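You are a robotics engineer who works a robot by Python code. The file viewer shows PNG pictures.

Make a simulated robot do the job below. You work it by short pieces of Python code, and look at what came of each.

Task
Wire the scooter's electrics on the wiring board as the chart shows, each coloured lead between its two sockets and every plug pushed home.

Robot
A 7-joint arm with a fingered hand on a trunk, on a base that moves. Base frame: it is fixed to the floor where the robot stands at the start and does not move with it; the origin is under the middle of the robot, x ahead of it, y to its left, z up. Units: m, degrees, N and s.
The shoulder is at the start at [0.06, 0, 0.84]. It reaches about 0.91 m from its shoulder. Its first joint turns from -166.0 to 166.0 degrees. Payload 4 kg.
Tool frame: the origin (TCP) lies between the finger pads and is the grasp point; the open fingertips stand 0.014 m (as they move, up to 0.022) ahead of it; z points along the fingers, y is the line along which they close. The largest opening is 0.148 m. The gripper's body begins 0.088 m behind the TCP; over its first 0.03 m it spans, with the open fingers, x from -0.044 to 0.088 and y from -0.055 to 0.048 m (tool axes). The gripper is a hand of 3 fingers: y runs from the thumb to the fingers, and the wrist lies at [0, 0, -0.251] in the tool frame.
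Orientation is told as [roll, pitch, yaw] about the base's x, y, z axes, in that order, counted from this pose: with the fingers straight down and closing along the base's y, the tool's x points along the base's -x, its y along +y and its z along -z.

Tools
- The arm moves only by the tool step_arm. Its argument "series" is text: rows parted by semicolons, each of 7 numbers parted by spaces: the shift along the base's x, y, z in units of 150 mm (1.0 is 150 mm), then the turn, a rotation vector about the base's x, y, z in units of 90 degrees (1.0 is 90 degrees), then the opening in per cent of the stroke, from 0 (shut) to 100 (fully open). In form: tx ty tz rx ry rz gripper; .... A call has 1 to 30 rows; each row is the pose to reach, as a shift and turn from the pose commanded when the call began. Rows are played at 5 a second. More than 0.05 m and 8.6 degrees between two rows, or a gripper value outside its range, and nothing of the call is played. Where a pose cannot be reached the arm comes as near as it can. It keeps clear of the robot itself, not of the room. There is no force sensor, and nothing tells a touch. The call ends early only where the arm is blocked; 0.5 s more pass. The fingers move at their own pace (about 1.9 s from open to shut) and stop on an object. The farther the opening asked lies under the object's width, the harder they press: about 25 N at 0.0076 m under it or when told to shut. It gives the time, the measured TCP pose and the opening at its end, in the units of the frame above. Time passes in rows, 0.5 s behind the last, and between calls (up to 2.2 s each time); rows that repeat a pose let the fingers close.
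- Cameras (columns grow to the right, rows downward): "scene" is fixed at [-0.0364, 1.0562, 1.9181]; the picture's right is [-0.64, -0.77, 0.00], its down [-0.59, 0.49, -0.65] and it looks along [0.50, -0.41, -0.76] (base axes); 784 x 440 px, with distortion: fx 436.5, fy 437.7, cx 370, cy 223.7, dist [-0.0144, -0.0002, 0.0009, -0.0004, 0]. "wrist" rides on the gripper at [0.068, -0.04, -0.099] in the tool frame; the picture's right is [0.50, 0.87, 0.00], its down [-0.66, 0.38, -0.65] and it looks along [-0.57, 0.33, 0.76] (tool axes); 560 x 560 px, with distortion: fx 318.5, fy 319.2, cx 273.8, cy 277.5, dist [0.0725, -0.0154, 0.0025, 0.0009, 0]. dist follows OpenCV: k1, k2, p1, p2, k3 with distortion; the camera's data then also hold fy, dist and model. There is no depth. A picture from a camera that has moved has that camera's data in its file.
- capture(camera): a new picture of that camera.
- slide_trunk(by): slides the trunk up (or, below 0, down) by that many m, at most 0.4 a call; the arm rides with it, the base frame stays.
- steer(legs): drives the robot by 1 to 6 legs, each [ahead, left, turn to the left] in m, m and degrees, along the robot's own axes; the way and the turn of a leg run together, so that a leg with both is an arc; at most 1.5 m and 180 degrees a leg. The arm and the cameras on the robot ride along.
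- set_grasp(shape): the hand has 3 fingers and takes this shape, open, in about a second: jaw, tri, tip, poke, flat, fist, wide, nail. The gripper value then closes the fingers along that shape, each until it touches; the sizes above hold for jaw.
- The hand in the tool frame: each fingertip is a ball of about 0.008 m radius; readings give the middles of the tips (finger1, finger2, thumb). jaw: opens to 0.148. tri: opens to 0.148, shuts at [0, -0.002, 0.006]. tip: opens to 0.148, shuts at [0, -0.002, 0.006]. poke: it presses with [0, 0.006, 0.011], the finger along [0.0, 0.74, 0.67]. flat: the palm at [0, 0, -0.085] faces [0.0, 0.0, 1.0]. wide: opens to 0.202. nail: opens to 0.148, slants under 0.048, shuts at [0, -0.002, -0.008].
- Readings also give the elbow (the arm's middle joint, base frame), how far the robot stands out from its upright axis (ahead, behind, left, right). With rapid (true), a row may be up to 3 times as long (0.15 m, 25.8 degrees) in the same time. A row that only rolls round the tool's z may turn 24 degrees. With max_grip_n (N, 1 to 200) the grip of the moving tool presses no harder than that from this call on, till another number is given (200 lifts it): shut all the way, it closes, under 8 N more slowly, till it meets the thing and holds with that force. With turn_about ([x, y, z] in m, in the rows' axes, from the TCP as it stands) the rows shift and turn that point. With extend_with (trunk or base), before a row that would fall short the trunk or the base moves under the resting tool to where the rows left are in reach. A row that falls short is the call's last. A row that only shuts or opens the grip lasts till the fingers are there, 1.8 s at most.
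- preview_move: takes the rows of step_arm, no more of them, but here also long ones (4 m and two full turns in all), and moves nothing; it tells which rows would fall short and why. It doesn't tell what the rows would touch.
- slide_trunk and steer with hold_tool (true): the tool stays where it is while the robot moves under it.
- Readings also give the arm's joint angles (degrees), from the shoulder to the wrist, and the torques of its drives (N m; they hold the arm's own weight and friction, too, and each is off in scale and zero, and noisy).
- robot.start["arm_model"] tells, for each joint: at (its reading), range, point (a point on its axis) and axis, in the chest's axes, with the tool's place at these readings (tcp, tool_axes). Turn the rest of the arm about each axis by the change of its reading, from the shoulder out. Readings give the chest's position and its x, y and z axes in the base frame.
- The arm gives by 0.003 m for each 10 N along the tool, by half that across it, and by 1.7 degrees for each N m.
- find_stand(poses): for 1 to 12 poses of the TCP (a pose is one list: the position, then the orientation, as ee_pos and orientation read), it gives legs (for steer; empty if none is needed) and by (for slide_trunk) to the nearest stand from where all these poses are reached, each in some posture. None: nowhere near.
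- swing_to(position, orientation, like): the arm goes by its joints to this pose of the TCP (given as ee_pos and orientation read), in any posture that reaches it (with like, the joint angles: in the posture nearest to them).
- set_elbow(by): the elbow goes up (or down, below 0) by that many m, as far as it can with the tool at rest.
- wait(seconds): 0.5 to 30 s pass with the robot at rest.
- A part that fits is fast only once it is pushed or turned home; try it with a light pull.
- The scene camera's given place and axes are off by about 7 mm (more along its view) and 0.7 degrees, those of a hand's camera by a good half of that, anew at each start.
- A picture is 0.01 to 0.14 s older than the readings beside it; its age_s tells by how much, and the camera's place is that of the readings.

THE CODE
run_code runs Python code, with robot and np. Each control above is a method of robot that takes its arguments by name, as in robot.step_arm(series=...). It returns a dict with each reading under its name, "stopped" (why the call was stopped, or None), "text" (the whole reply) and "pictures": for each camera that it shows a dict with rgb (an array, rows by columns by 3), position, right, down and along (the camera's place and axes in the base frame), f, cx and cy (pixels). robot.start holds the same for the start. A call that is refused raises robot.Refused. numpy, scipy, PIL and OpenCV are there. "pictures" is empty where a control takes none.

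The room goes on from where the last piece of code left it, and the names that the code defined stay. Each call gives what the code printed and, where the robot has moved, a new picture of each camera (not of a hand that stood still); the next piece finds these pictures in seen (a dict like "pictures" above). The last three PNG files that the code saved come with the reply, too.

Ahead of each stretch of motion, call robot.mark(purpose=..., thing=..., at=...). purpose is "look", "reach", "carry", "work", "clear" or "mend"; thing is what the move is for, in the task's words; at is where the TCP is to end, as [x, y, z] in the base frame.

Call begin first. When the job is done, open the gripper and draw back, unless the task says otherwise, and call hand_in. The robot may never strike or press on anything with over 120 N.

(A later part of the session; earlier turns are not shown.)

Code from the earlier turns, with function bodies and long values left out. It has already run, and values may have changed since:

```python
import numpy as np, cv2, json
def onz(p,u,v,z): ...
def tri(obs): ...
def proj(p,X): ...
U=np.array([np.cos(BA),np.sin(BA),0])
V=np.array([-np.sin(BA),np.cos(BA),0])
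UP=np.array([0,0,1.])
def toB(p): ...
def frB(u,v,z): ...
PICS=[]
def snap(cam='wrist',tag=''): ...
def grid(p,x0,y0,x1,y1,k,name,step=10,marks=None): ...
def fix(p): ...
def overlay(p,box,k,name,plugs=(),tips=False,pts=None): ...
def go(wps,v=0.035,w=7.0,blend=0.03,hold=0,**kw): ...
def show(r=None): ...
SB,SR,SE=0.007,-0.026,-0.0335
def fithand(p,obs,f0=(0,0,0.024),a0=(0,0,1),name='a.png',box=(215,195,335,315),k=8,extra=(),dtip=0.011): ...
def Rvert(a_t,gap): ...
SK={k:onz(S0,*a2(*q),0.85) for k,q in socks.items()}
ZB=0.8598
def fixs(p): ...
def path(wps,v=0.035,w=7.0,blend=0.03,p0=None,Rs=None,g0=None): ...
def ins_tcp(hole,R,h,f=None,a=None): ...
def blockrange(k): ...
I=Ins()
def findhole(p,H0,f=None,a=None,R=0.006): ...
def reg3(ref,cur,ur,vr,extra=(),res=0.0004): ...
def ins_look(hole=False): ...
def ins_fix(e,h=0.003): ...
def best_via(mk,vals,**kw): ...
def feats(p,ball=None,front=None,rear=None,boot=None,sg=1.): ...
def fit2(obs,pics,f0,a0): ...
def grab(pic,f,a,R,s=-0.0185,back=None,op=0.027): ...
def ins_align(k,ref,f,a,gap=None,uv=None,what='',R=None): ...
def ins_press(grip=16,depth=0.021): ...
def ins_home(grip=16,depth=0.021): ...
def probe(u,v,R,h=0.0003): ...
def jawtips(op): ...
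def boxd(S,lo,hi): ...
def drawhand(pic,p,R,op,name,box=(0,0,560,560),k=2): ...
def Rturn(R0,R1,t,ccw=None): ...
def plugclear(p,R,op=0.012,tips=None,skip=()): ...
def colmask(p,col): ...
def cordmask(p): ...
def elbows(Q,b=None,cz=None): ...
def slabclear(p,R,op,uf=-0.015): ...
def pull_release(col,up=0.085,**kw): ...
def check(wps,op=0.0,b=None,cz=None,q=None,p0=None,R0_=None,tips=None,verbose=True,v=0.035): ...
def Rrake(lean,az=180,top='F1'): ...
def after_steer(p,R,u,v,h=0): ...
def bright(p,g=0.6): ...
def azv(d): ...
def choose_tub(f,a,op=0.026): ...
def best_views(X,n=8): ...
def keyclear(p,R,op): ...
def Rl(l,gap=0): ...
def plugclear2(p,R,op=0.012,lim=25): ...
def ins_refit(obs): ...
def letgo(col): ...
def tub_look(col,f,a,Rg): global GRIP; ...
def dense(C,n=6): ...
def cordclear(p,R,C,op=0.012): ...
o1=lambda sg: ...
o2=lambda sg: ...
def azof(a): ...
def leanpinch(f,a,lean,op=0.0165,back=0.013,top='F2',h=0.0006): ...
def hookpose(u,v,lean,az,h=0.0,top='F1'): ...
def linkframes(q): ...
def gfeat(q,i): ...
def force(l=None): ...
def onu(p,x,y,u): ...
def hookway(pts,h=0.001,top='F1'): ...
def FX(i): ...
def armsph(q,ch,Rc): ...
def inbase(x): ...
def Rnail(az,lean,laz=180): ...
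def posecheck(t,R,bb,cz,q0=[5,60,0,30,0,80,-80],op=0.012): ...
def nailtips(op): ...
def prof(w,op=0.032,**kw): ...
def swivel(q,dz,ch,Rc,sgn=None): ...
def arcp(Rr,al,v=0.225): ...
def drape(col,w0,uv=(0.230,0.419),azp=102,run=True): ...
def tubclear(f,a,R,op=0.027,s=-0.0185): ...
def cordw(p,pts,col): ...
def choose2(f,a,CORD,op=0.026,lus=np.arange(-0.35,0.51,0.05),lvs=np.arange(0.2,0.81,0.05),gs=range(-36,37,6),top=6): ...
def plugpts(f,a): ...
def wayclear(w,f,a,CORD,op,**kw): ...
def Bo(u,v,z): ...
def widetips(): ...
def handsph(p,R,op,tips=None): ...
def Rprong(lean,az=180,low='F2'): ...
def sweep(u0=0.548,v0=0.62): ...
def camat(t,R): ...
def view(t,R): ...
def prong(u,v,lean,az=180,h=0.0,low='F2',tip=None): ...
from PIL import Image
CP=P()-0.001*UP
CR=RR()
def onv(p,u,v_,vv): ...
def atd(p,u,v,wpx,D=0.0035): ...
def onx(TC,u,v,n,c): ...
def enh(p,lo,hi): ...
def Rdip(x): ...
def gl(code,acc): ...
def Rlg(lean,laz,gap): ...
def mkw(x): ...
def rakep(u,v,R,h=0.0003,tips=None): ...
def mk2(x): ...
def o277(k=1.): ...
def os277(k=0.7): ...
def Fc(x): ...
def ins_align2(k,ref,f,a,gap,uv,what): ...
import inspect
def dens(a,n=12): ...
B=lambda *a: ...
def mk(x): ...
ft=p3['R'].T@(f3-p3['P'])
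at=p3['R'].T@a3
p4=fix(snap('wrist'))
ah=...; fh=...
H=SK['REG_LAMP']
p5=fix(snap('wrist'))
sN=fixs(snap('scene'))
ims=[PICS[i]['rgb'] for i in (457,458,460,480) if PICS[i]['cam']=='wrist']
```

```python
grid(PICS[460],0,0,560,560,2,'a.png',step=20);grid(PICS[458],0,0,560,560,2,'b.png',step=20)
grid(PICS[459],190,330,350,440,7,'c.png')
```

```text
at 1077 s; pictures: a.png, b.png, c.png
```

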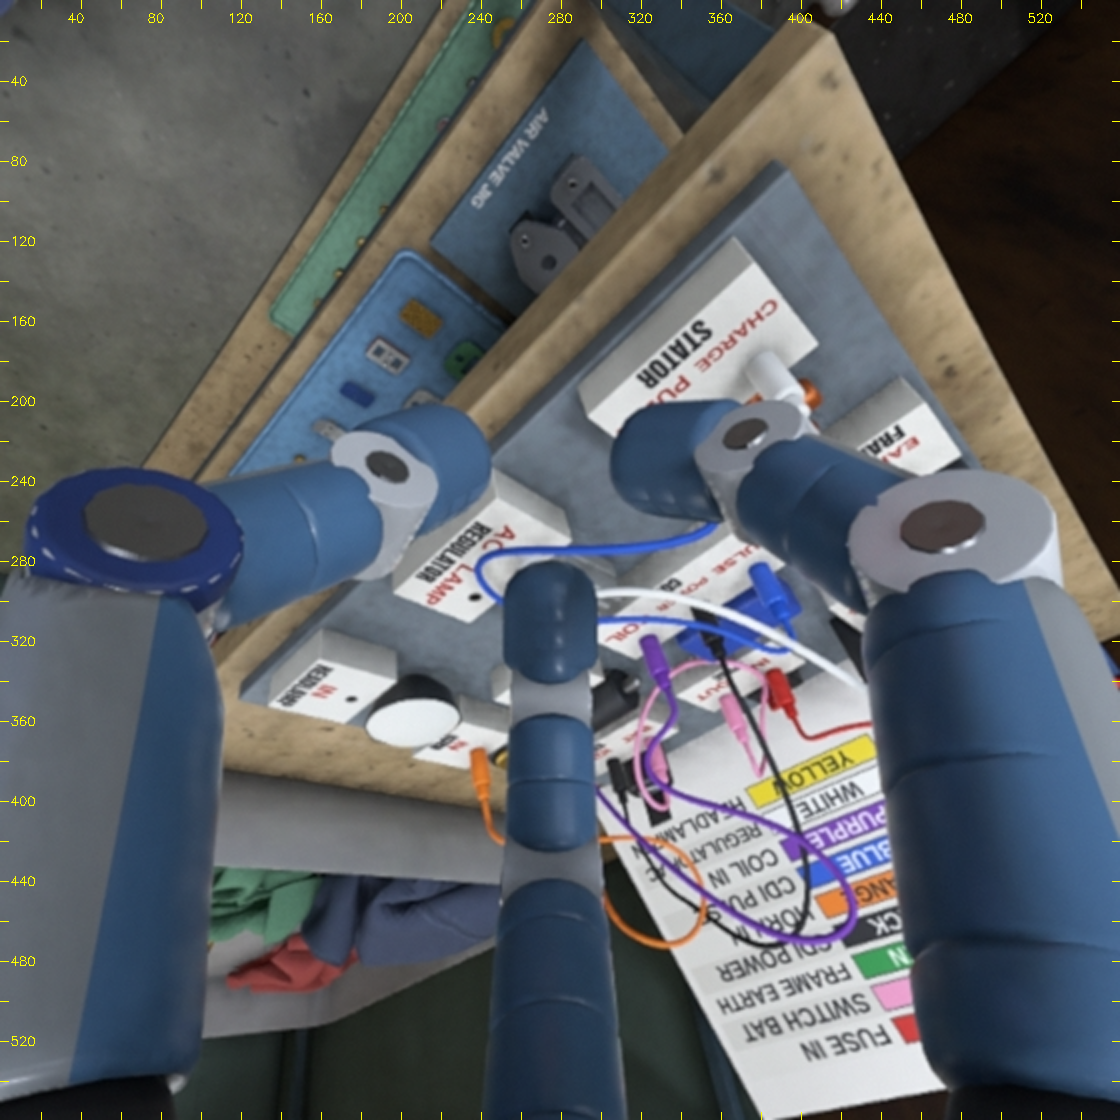

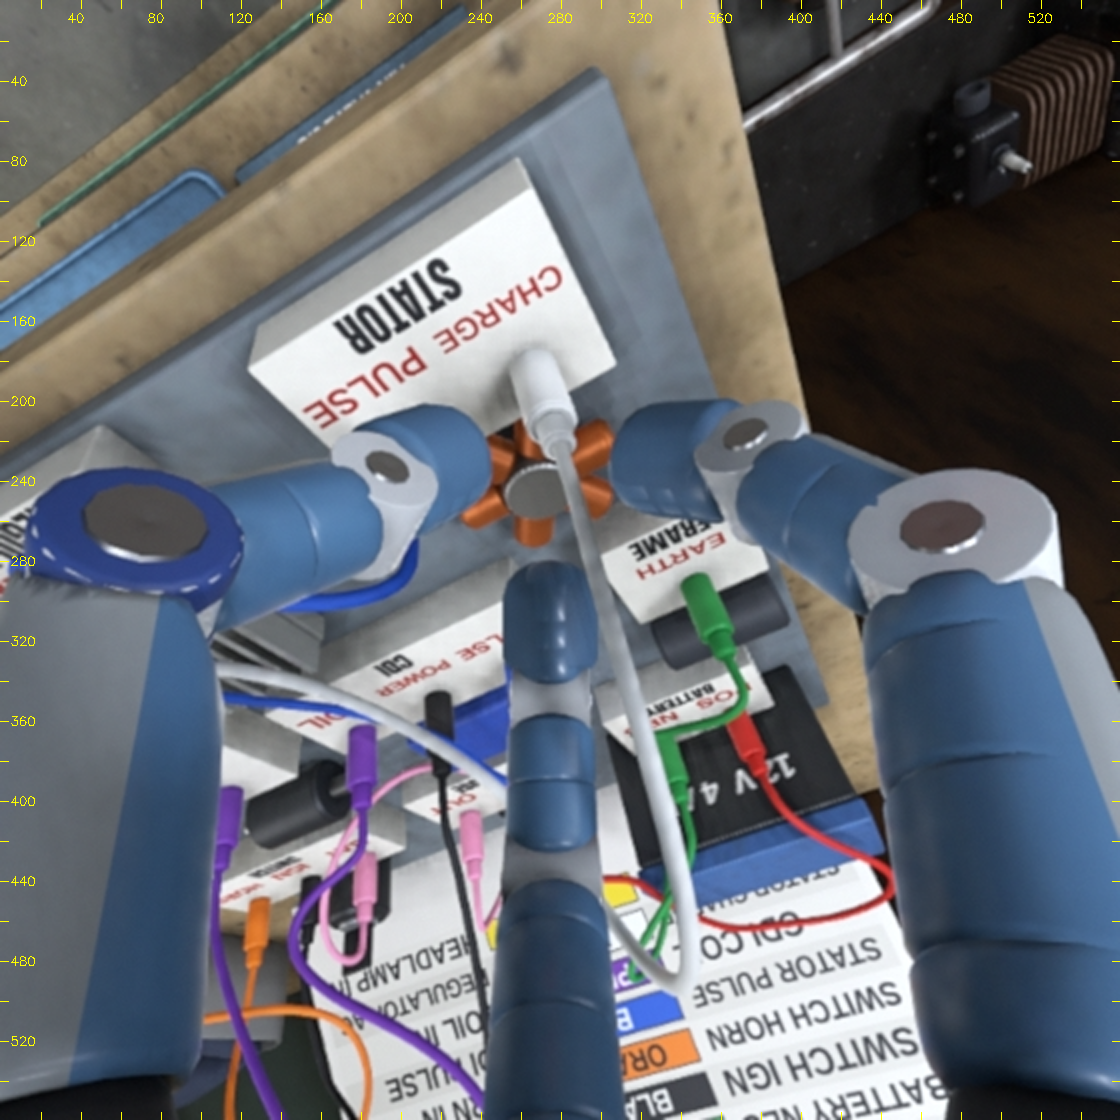

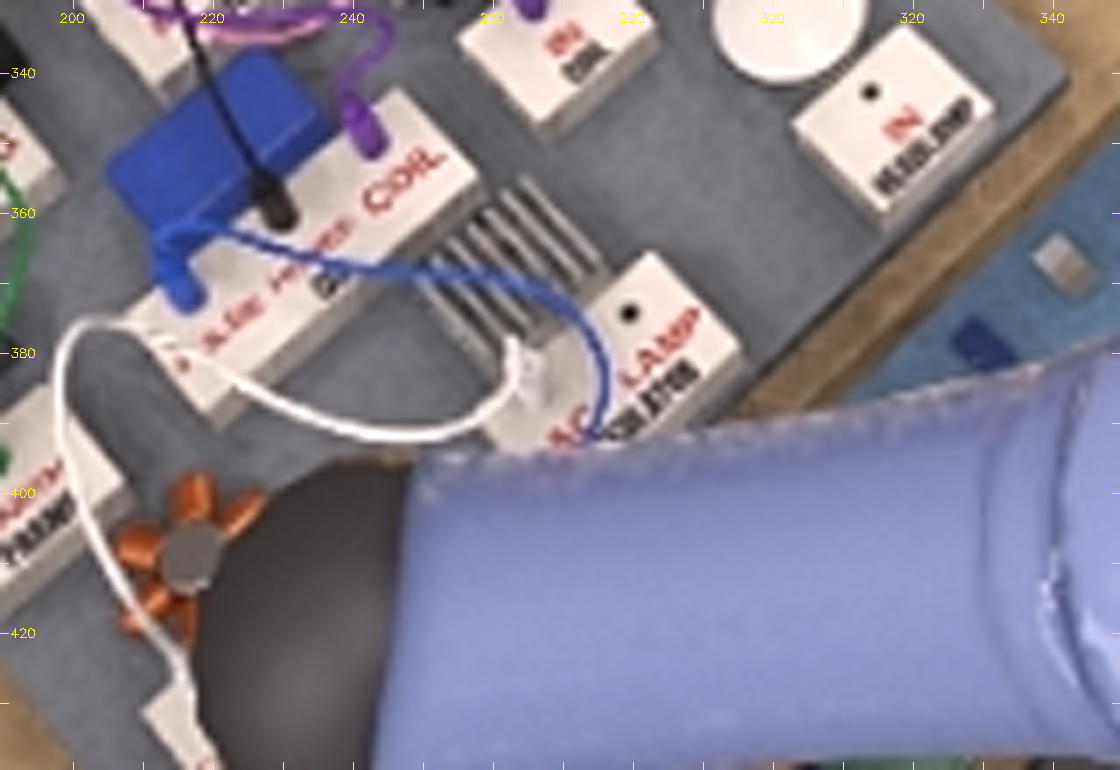

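```python
w460=PICS[460] if 'fy' in PICS[460] else PICS[460];w460=fix(PICS[460]);w458=fix(PICS[458])
def curve3(pa,A,pb,Bc):
    out=[]
    for x in A:
        r=[]
        for y in dens(np.array(Bc,float),10):
            X,e=tri([(pa,*x),(pb,*y)]);r.append((max(e),toB(X)))
        r.sort(key=lambda t:t[0]);out.append(r[0][1]);print(x,round(r[0][0]*1e3,1),r[0][1].round(3))
    return np.array(out)
wS=[(263,378),(262,384),(256,389.5),(247,392),(237,390.5),(227,386),(217,380.5),(209,376.5),(203,375),(199,378.5),(197.7,386),(200,399),(206,412),(214,422)]
bS=[(215,363),(219,362),(229,365),(240,368),(255,368.5),(266,371),(273.5,376.5),(276,384),(274,392),(266,399),(252,404),(238,406.5),(230.5,408)]
print('white');CW=curve3(w460,[(299,296),(320,296),(345,300),(370,310),(395,323),(415,335),(430,345)],sN,wS[:10])
print('white2');CW2=curve3(w458,[(284,235),(296,280),(312,330),(328,385),(340,430),(343,465),(338,490),(322,482),(303,458)],sN,wS[6:])
print('blue');CB1=curve3(w460,[(355,265),(340,272),(310,275),(280,275),(255,276),(241,283),(241,294),(250,302)],sN,bS[5:])
CB2=curve3(w460,[(300,310),(320,309),(340,311),(365,318),(385,325)],sN,bS[:6])
```

```text
white
(299, 296) 0.3 [0.037 1.31  0.909]
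(320, 296) 0.2 [0.047 1.323 0.914]
(345, 300) 0.1 [0.064 1.335 0.918]
(370, 310) 0.1 [0.083 1.344 0.926]
(395, 323) 0.0 [0.102 1.352 0.938]
(415, 335) 0.2 [0.113 1.359 0.949]
(430, 345) 0.2 [0.116 1.364 0.96 ]
white2
(284, 235) 0.0 [0.308 1.351 0.59 ]
(296, 280) 0.1 [0.046 1.407 0.924]
(312, 330) 0.0 [0.162 1.382 0.876]
(328, 385) 0.1 [0.059 1.404 0.963]
(340, 430) 0.1 [0.074 1.4   0.973]
(343, 465) 0.0 [0.06  1.401 0.986]
(338, 490) 0.0 [0.034 1.405 0.995]
(322, 482) 0.1 [0.022 1.405 0.995]
(303, 458) 0.1 [0.015 1.405 0.992]
blue
(355, 265) 0.4 [0.035 1.365 0.918]
(340, 272) 0.3 [0.027 1.355 0.922]
(310, 275) 0.5 [0.016 1.337 0.917]
(280, 275) 0.3 [0.008 1.317 0.905]
(255, 276) 0.0 [0.067 1.242 0.821]
(241, 283) 0.1 [0.006 1.277 0.886]
(241, 294) 0.2 [0.029 1.253 0.872]
(250, 302) 0.1 [0.045 1.248 0.872]
(300, 310) 0.5 [0.093 1.272 0.878]
(320, 309) 0.8 [0.109 1.287 0.88 ]
(340, 311) 0.5 [0.125 1.3   0.884]
(365, 318) 0.2 [0.145 1.314 0.895]
(385, 325) 0.0 [0.153 1.327 0.908]
at 1077 s; pictures: none, as the robot has not moved
```

```python
CWf=np.array([(0.043,1.273,0.895),(0.040,1.285,0.908),(0.037,1.31,0.909),(0.047,1.323,0.914),(0.064,1.335,0.918),(0.083,1.344,0.926),(0.102,1.352,0.938),(0.116,1.364,0.96),(0.11,1.385,0.982),(0.074,1.40,0.973),(0.046,1.407,0.924)])
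CBf=np.array([(0.035,1.365,0.918),(0.027,1.355,0.922),(0.016,1.337,0.917),(0.008,1.317,0.905),(0.006,1.277,0.886),(0.029,1.253,0.872),(0.045,1.248,0.872),(0.07,1.255,0.874),(0.093,1.272,0.878),(0.125,1.3,0.884)])
ah_exp=np.array([0.02,-0.35,0.936]);ah_exp/=np.linalg.norm(ah_exp);fh_exp=np.array([0.0005,-0.008,0.025])
Hh=frB(0.0428,1.2336,ZB)
for g in (-48,-43,-38,-33):
    R_=Rvert(ah_exp,g);p_=ins_tcp(Hh,R_,-0.0095,fh_exp,ah_exp);print(g,plugclear2(p_,R_,0.014,lim=30),cordclear(p_,R_,CWf),cordclear(p_,R_,CBf))
Rh=Rvert(ah_exp,-40);hov=ins_tcp(Hh,Rh,0.025,fh_exp,ah_exp);print(toB(hov))
def mk(x):
    v1,v2,u=x
    return [(CP-0.026*U+0.035*UP,None,None),(frB(u,v1,0.72),Rl(24,0),None),(frB(u,v2,0.84),Rlg(20,-10,-10),None),(frB(u+0.01,v2+0.03,0.925),Rlg(20,-22,-22),None),(frB(-0.015,1.205,0.95),Rlg(20,-35,-35),None),(hov+0.018*UP-0.006*U-0.004*V,Rh,None),(hov,Rh,None)]
for x in [(1.11,1.12,-0.075),(1.12,1.15,-0.075),(1.10,1.10,-0.08)]:
    print(x);Q,e,m=check(mk(x),op=0.014);print(Q[::3].round(0))
    print('slab',min(slabclear(p_,R_,0.014) for p_,R_,g_ in path(mk(x),v=0.01,p0=CP,Rs=CR)))
```

```text
-48 {'REG_AC': (11, 13)} (12, 2, [0.043, 1.273, 0.895]) (-2, 2, [0.034, 1.251, 0.872])
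-43 {'REG_AC': (13, 16)} (15, 2, [0.043, 1.273, 0.895]) (-1, 2, [0.032, 1.252, 0.872])
-38 {'REG_AC': (15, 16)} (18, 2, [0.043, 1.273, 0.895]) (0, 2, [0.032, 1.252, 0.872])
-33 {'REG_AC': (16, 13)} (16, 0, [0.043, 1.273, 0.895]) (1, 2, [0.032, 1.252, 0.872])
[0.0419 1.2344 0.9205]
(1.11, 1.12, -0.075)
rows 17 ik err 0.0002 q end [ -4.  24.  12. 111. -36.  40.  80.] travel 393 max|q| [ 18.  72.  14. 142.  36.  42.  80.] min q4 111.0 
  clear mm {'bench': (43, 6, 0)}
[[  5.  72. -10. 118. -20. -41.  11.]
 [  6.  62. -11. 130. -23. -41.  10.]
 [  7.  40. -11. 141. -29. -26.  15.]
 [ 15.  17.   4. 142. -31.   1.  29.]
 [ 12.   6.  13. 134. -24.  23.  45.]
 [ -1.  18.  13. 115. -33.  39.  75.]]
slab 36.2
(1.12, 1.15, -0.075)
rows 17 ik err 0.0002 q end [-22.  23.  -9. 111. -23.  36.  69.] travel 341 max|q| [ 22.  72.  11. 143.  26.  42.  69.] min q4 111.0 
  clear mm {'bench': (43, 6, 0)}
[[  5.  72. -10. 118. -20. -41.  11.]
 [  5.  62. -11. 130. -22. -41.  10.]
 [  4.  41. -11. 141. -26. -27.  14.]
 [  2.  18.  -4. 143. -22.  -2.  24.]
 [-13.   6.  -9. 135. -21.  22.  44.]
 [-20.  18.  -9. 115. -23.  36.  66.]]
slab 36.1
(1.1, 1.1, -0.08)
rows 18 ik err 0.0002 q end [  7.  25.  26. 111. -43.  43.  86.] travel 462 max|q| [ 35.  72.  29. 142.  43.  44.  86.] min q4 111.0 
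  clear mm {'bench': (48, 6, 0)}
[[  5.  72. -10. 118. -20. -41.  11.]
 [  6.  62. -11. 130. -23. -42.  10.]
 [  9.  41. -12. 141. -31. -28.  15.]
 [ 22.  19.   6. 142. -39.  -1.  31.]
 [ 32.   6.  28. 137. -25.  21.  39.]
 [ 15.  14.  29. 122. -36.  37.  73.]
 [  7.  25.  26. 111. -43.  43.  86.]]
slab 41.1
at 1077 s; pictures: none, as the robot has not moved
```

```python
robot.mark(purpose='carry',thing='yellow plug to REGULATOR LAMP',at=list(map(float,ins_tcp(Hh,Rh,-0.0095,fh_exp,ah_exp))))
r=go(mk((1.12,1.15,-0.075)),v=0.032);show();print(force())
p6=fix(snap('wrist'))
overlay(p6,(215,165,335,315),7,'a.png',pts=[Hh])
```

```text
t 1081.0 stopped None B [0.0416 1.2371 0.9196] ori [20.5, -1.3, -124.0] open 0.0149 meas-cmd mm [-0.6  2.6 -0.9] [-0.1  0.1  0. ]
  q [-23.3, 23.6, -10.4, 110.9, -21.9, 36.2, 68.9] tq [0.38, -9.71, -1.02, -5.71, -0.17, -0.22, 0.01] chest z 1.0593
  tips [[11.2, 5.3, 4.6], [-10.8, 4.8, 3.9], [-0.2, -12.0, 3.6]]
(array([ 0. ,  0.2, -0.5]), array([-0.01, -0.33, -0.1 ,  0.21, -0.06, -0.04,  0.02]))
at 1081 s; pictures: scene, wrist, a.png
```

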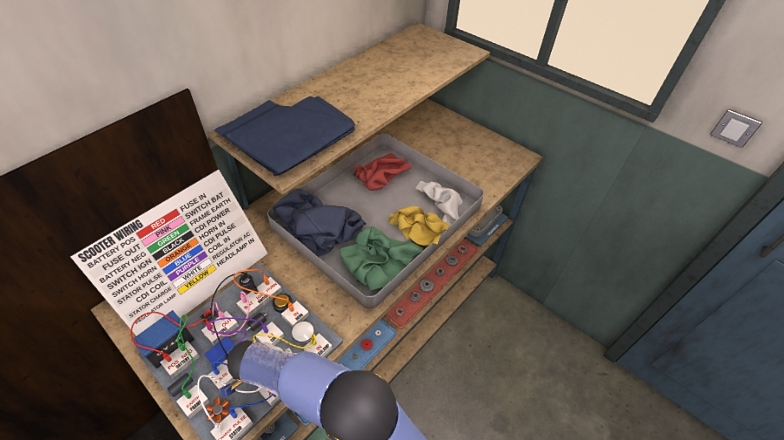

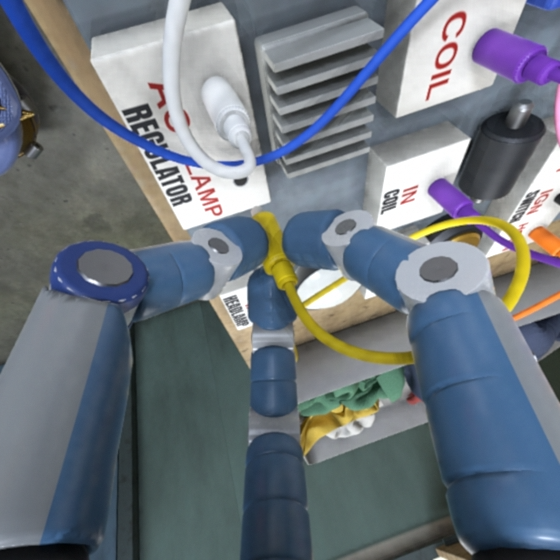

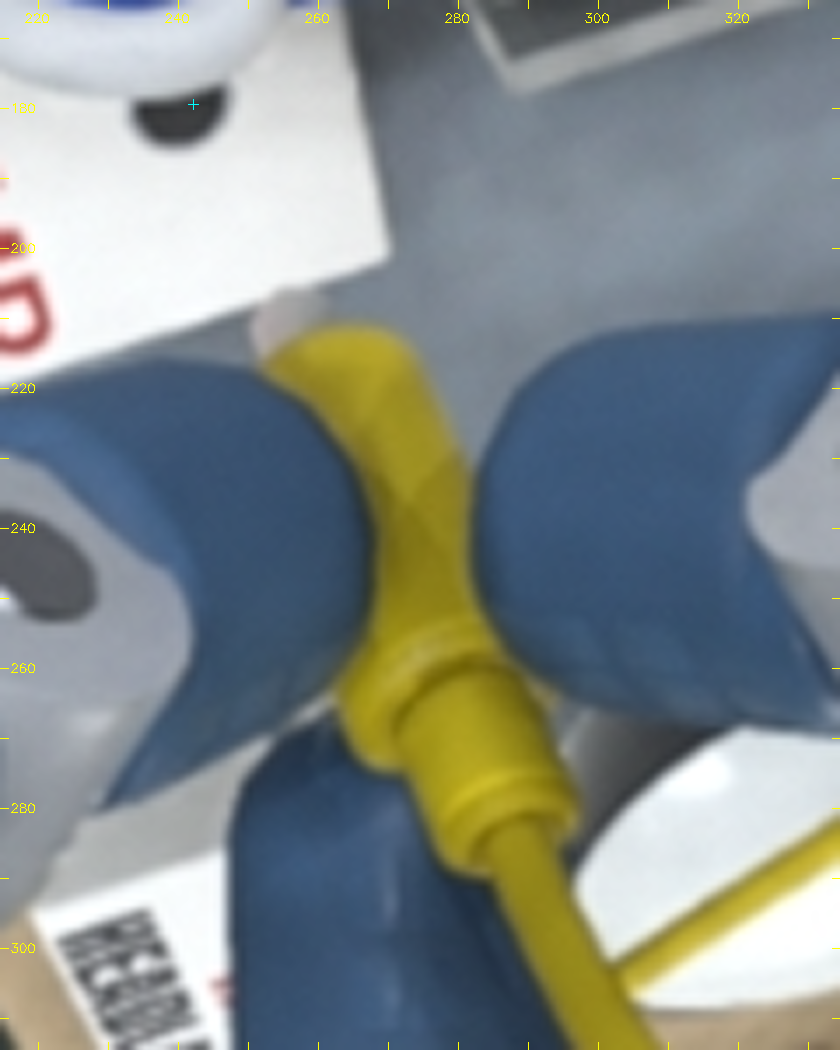

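```python
fh,ah=fithand(p6,[(SB,256.6,211.4,0.8),(SR,277.6,263.8,0.9),(SE,287,282,0.8),(0.,262,221.3,1.3)],f0=fh,a0=ah,dtip=0.0118)
Hn=onz(p6,240.2,179.7,ZB);print(toB(Hn))
# block's visible edges as a check on the height
print([toB(onz(p6,*x,ZB)).round(4) for x in [(270,201),(91,38),(222,3),(184,230)]])
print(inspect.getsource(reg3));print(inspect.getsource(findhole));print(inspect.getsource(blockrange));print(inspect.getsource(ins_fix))
overlay(p6,(130,60,310,240),5,'b.png',plugs=[(SK['REG_AC'],-UP)],pts=[Hn])
```

```text
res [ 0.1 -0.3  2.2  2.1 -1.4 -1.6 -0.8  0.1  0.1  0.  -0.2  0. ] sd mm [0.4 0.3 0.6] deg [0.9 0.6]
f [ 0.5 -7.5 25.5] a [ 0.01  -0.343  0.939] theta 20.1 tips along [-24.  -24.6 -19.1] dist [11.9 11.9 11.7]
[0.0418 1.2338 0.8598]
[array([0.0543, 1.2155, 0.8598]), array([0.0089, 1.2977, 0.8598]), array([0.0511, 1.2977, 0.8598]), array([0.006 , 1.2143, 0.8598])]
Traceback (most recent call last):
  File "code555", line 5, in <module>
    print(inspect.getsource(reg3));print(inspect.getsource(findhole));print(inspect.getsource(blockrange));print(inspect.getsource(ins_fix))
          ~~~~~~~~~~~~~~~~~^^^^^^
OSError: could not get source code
at 1081 s; pictures: a.png
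```

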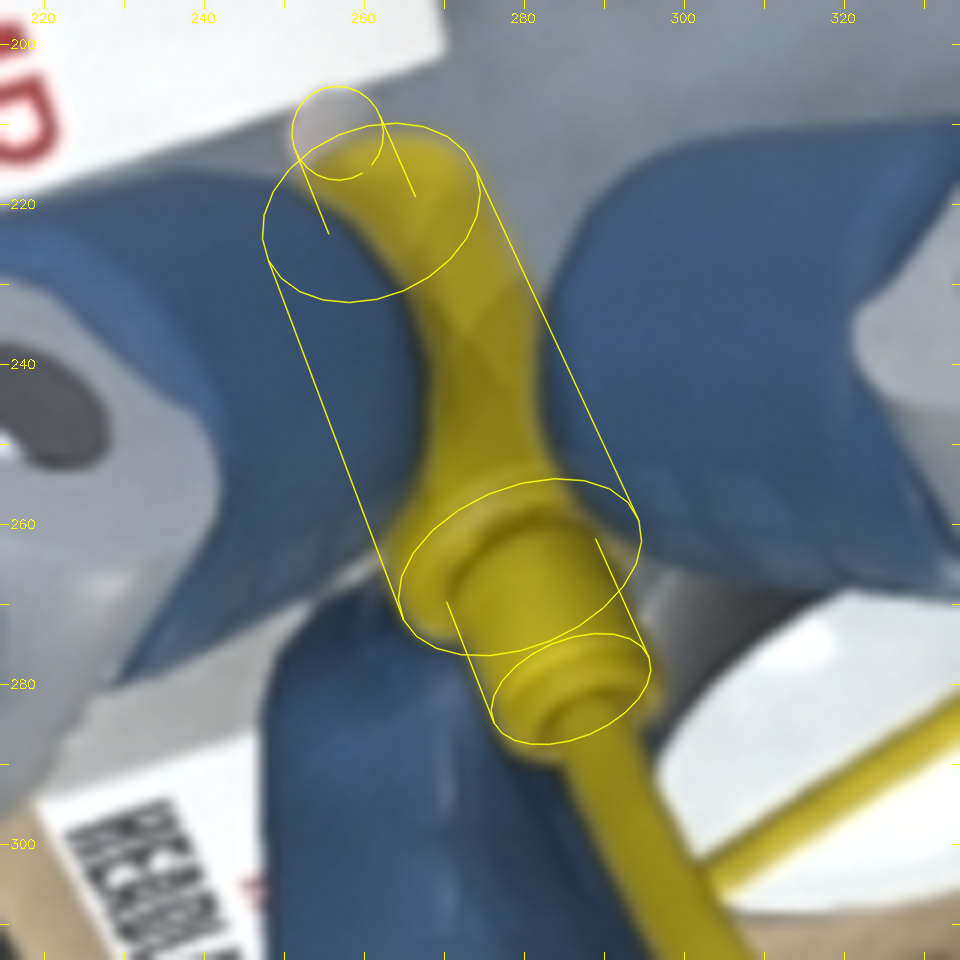

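```python
ins_align2('REG_LAMP',p6,fh,ah,-40,(240.2,179.7),'yellow plug in REGULATOR LAMP')
grid(I.q,150,120,350,320,5,'b.png',marks=proj(I.q,[I.H]))
```

```text
hole [0.0418 1.2338 0.8598] was [0.0413 1.2328 0.8598]
  hole seen [2.1 7.7 0. ] corr 0.59
  reg [ 0.  -0.2 -0.1] score 0.95 TCP [0.0416 1.2353 0.901 ]
tip-hole mm [1.3 0.7 5.2] axis [ 0.001  0.001 -1.   ]
t 1082.3 stopped None B [0.0411 1.2359 0.9001] ori [20.1, -0.5, -123.8] open 0.0149 meas-cmd mm [ 0.5  3.6 -1. ] [-0.2  0.1  0.1]
  q [-22.8, 25.3, -10.6, 112.3, -21.8, 32.3, 69.3] tq [0.13, -9.63, -1.13, -5.43, -0.09, -0.29, 0.02] chest z 1.0593
  tips [[11.2, 5.3, 4.6], [-10.8, 4.8, 3.9], [-0.2, -12.0, 3.6]]
at 1082 s; pictures: scene, wrist, a.png, b.png
```

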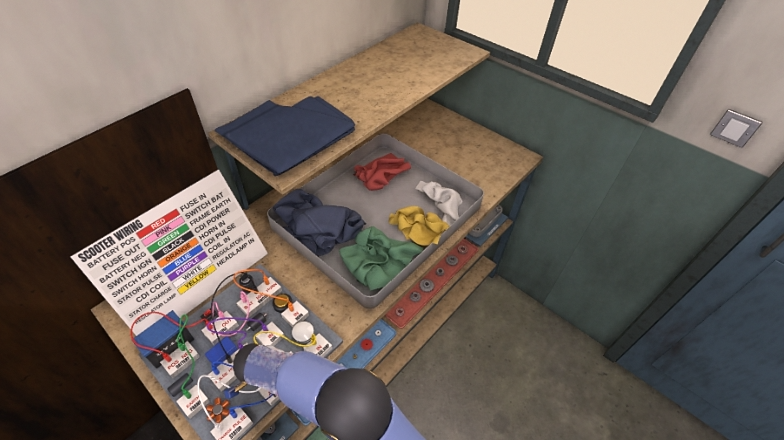

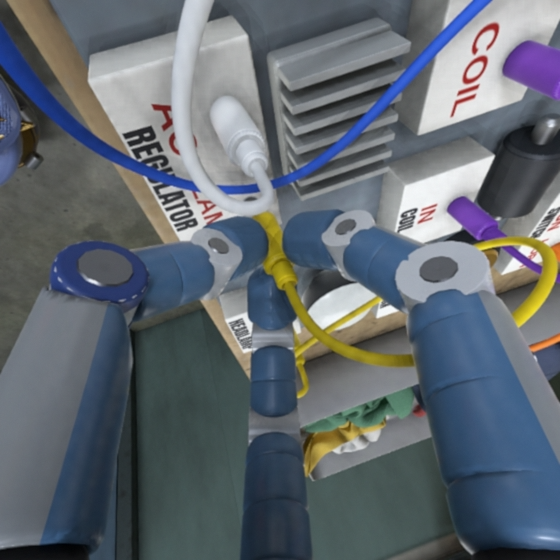

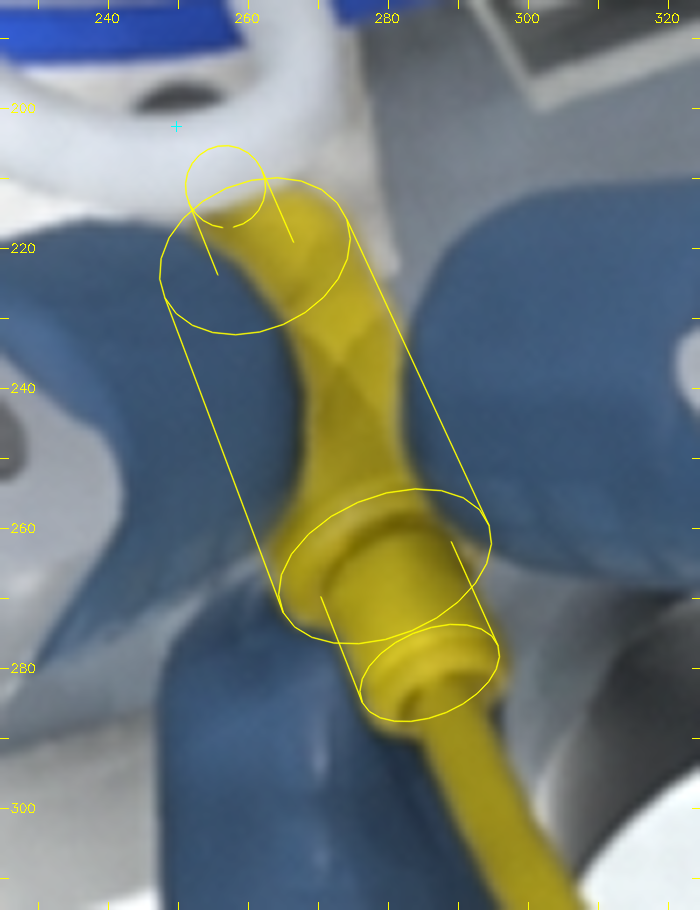

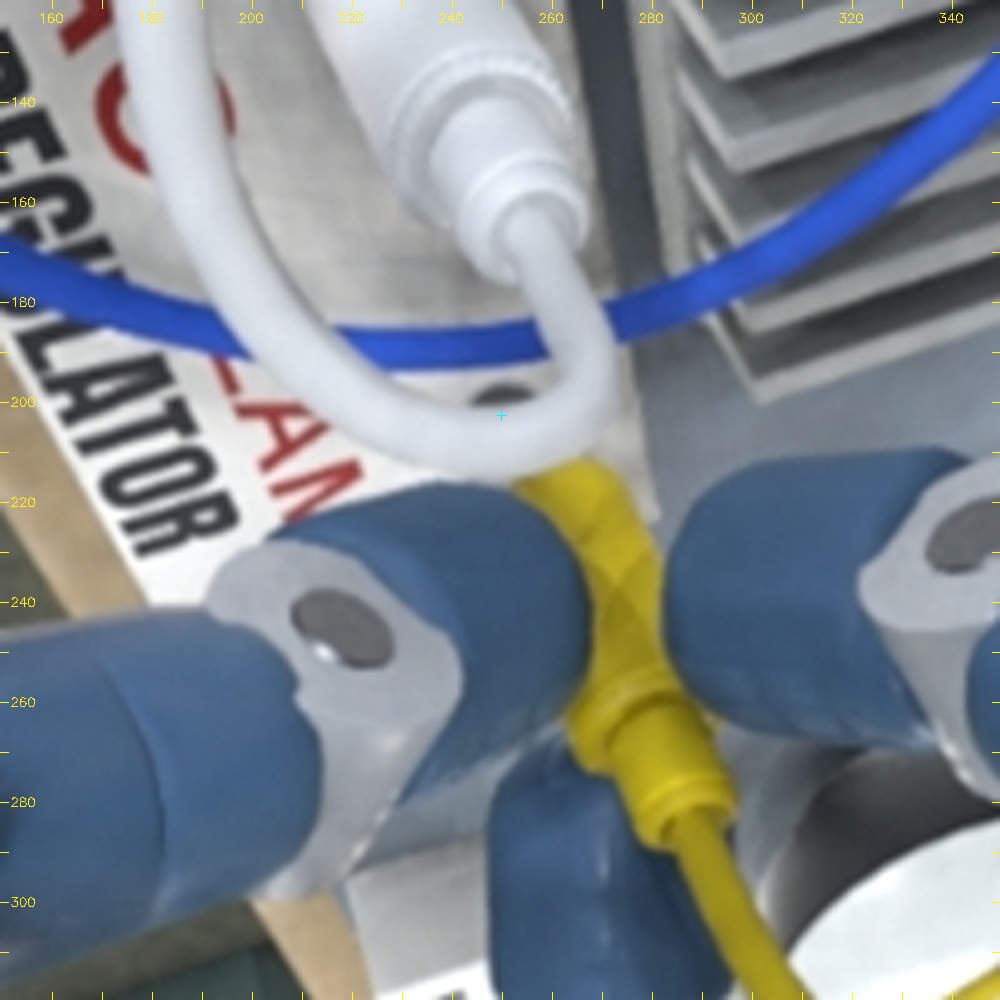

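```python
ok=ins_press(depth=0.0205);print(ok,force())
```

```text
reg [-0.2 -0.   0.2] score 0.85 TCP [0.0401 1.2342 0.8922]
tip-hole mm [-0.2 -0.5 -3.6] axis [ 0.002 -0.001 -1.   ]
half in, F 1.6 shift [0. 0. 0.]
t 1085.1 stopped None B [0.0374 1.2349 0.8819] ori [20.5, -0.1, -123.7] open 0.015 meas-cmd mm [-1.1  2.4  6.5] [-0.1 -0.5  0.2]
  q [-23.6, 27.4, -11.6, 113.7, -22.7, 28.7, 71.0] tq [0.62, -3.73, -0.57, 0.55, 0.32, 0.4, 0.03] chest z 1.0598
  tips [[10.4, 5.7, 4.4], [-10.4, 5.7, 4.0], [-0.1, -8.8, 3.1]]
  reg [ 1.  -0.3 -0. ] score 0.76 TCP [0.0392 1.2345 0.8819]
tip-hole mm [ -0.9  -0.1 -13.9] axis [ 0.009  0.001 -1.   ]
pressed, F 15.2
True (array([ 1.5,  1.2, 13.4]), array([0.23, 5.96, 0.57, 5.97, 0.4 , 0.59, 0.04]))
at 1085 s; pictures: scene, wrist, b.png, a.png
```

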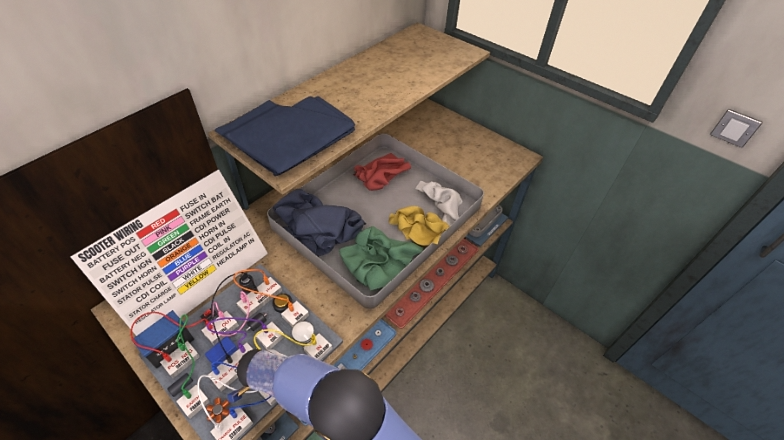

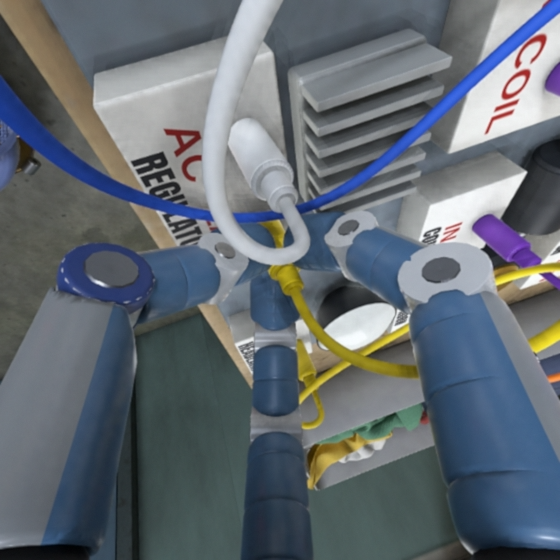

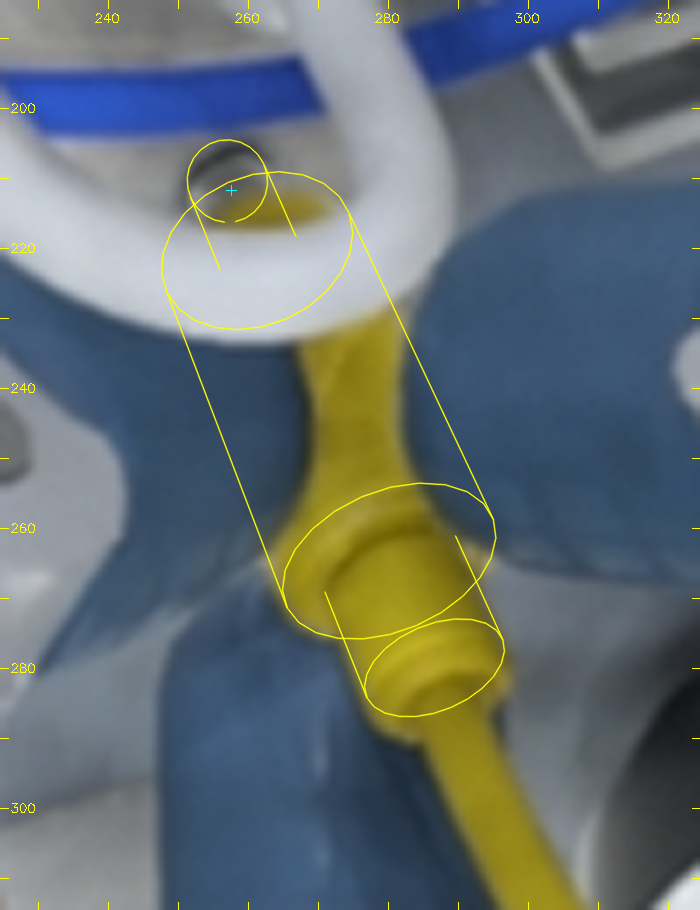

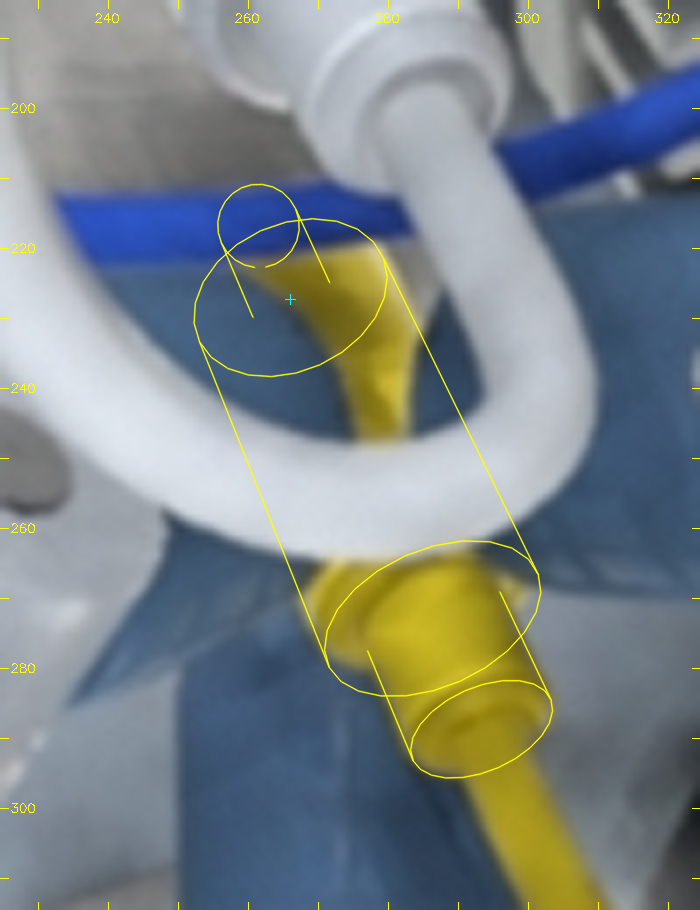

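```python
p=pull_release('yellow',op=0.026,up=0.05);print(force())
```

```text
t 1086.1 stopped None B [0.0394 1.2345 0.885 ] ori [20.0, -0.3, -123.8] open 0.0145 meas-cmd mm [ 0.1  2.8 -0.4] [0.1 0.1 0.1]
  q [-23.1, 27.0, -11.2, 113.3, -22.3, 29.7, 70.2] tq [1.42, -10.21, -1.95, -7.18, -0.33, -0.62, -0.07] chest z 1.0596
  tips [[10.8, 4.4, 3.8], [-9.8, 4.0, 4.1], [0.1, -9.8, 4.0]]
  reg [ 0.1 -0.3 -0.4] score 0.77 TCP [0.0397 1.2343 0.8846]
tip-hole mm [ -0.6  -0.3 -11.3] axis [ 0.002  0.002 -1.   ]
pull, F -2.8
rise mm 2.6
t 1088.1 stopped None B [0.0268 1.2452 0.9307] ori [20.1, -0.3, -123.8] open 0.0262 meas-cmd mm [ 0.5  2.2 -0.4] [-0.  -0.   0.1]
  q [-24.8, 20.3, -10.7, 113.6, -21.5, 36.4, 69.6] tq [0.08, -8.74, -0.56, -6.28, -0.03, -0.1, 0.02] chest z 1.0598
  tips [[18.1, 10.1, 5.9], [-17.5, 10.0, 6.2], [-0.2, -20.9, 5.6]]
(array([ 0.4, -0.5, -0.3]), array([-0.31,  0.11,  0.24, -0.3 ,  0.07,  0.09,  0.03]))
at 1088 s; pictures: scene, wrist, c.png, a.png
```

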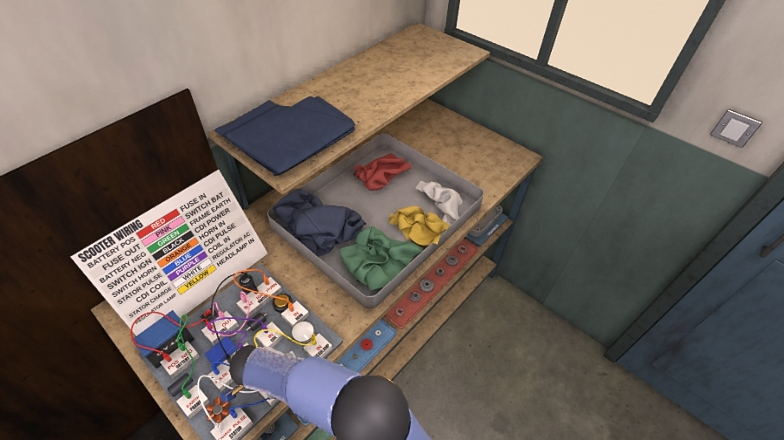

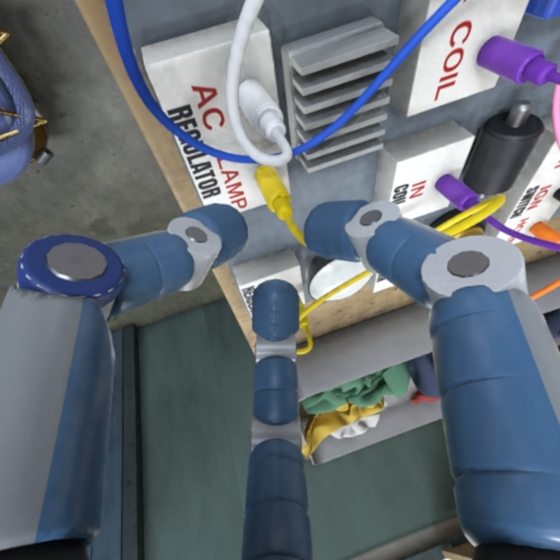

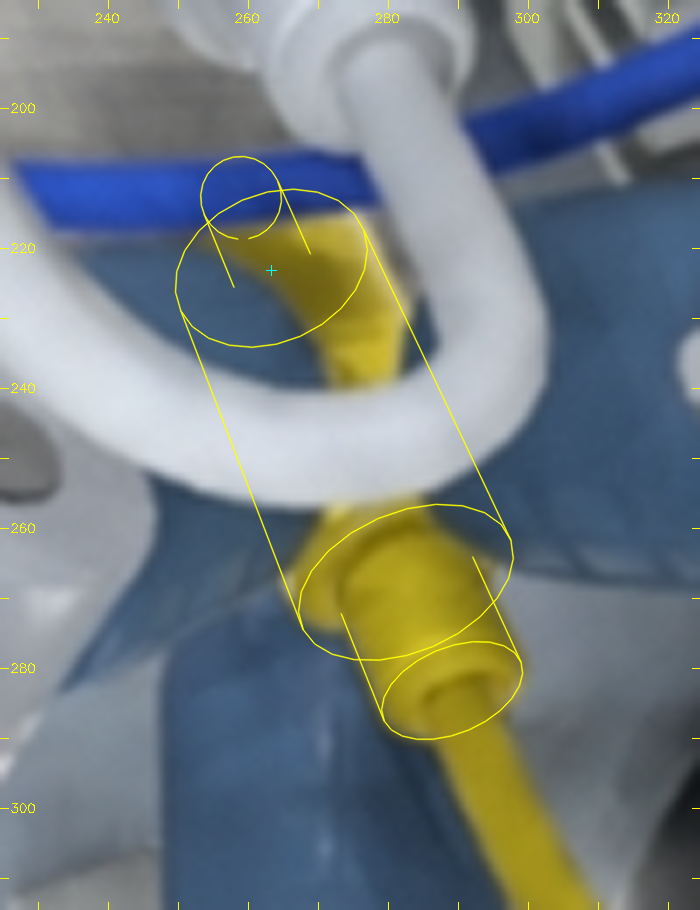

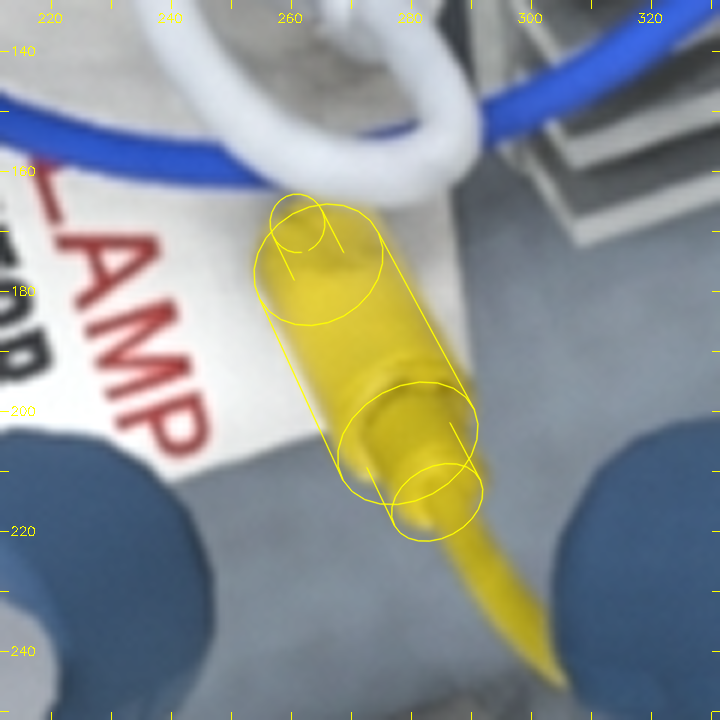

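```python
endp=frB(-0.11,1.27,1.03)
w=[(frB(0.005,1.255,0.975),None,None),(frB(-0.045,1.262,1.01),Rlg(21,-20,-18),None),(endp,Rlg(24,10,20),100.)]
Q,e,m=check(w,op=0.03);print(Q[::2].round(0))
print([cordclear(p_,R_,CWf,op=0.03)[0] for p_,R_,g_ in path(w,p0=CP,Rs=CR)],cordclear(endp,Rlg(24,10,20),CWf,op=0.148))
```

```text
rows 13 ik err 0.0001 q end [-32. -18. -15. 138. -11.  36.   1.] travel 174 max|q| [ 32.  20.  15. 138.  22.  42.  70.] min q4 114.0 
  clear mm {}
[[-25.  20. -11. 114. -22.  36.  70.]
 [-26.  16. -10. 115. -21.  40.  69.]
 [-26.   7.  -8. 120. -22.  41.  61.]
 [-25.  -1.  -7. 125. -20.  40.  47.]
 [-26.  -7.  -8. 131. -17.  37.  33.]
 [-28. -13. -11. 135. -14.  36.  17.]
 [-31. -17. -14. 138. -11.  36.   4.]]
[34, 45, 63, 77, 93, 107, 119, 129, 140, 151, 162, 168, 171] (166, 1, [0.04, 1.285, 0.908])
at 1088 s; pictures: none, as the robot has not moved
```

```python
robot.mark(purpose='clear',thing='wiring board',at=list(map(float,endp)))
r=go(w);show();print(force())
wF=fix(snap('wrist'));sF=fixs(snap('scene'))
grid(sF,120,250,350,440,6,'a.png')
grid(wF,0,0,560,560,2,'b.png',step=20)
```

```text
t 1091.2 stopped None B [-0.1083  1.271   1.0288] ori [23.7, -4.5, -63.7] open 0.1476 meas-cmd mm [ 1.6  1.2 -1.2] [-0.  -0.1 -0.1]
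  q [-31.7, -17.8, -14.3, 137.8, -11.1, 35.9, 2.0] tq [0.01, -1.85, 0.28, -7.35, 0.1, -0.5, -0.04] chest z 1.0598
  tips [[70.4, 40.6, 6.0], [-70.5, 41.0, 5.8], [-0.1, -82.4, 5.6]]
(array([-0.1, -0.4,  0.3]), array([-0.38,  0.38, -0.39, -0.41,  0.09,  0.05, -0.03]))
at 1091 s; pictures: scene, wrist, a.png, b.png
```

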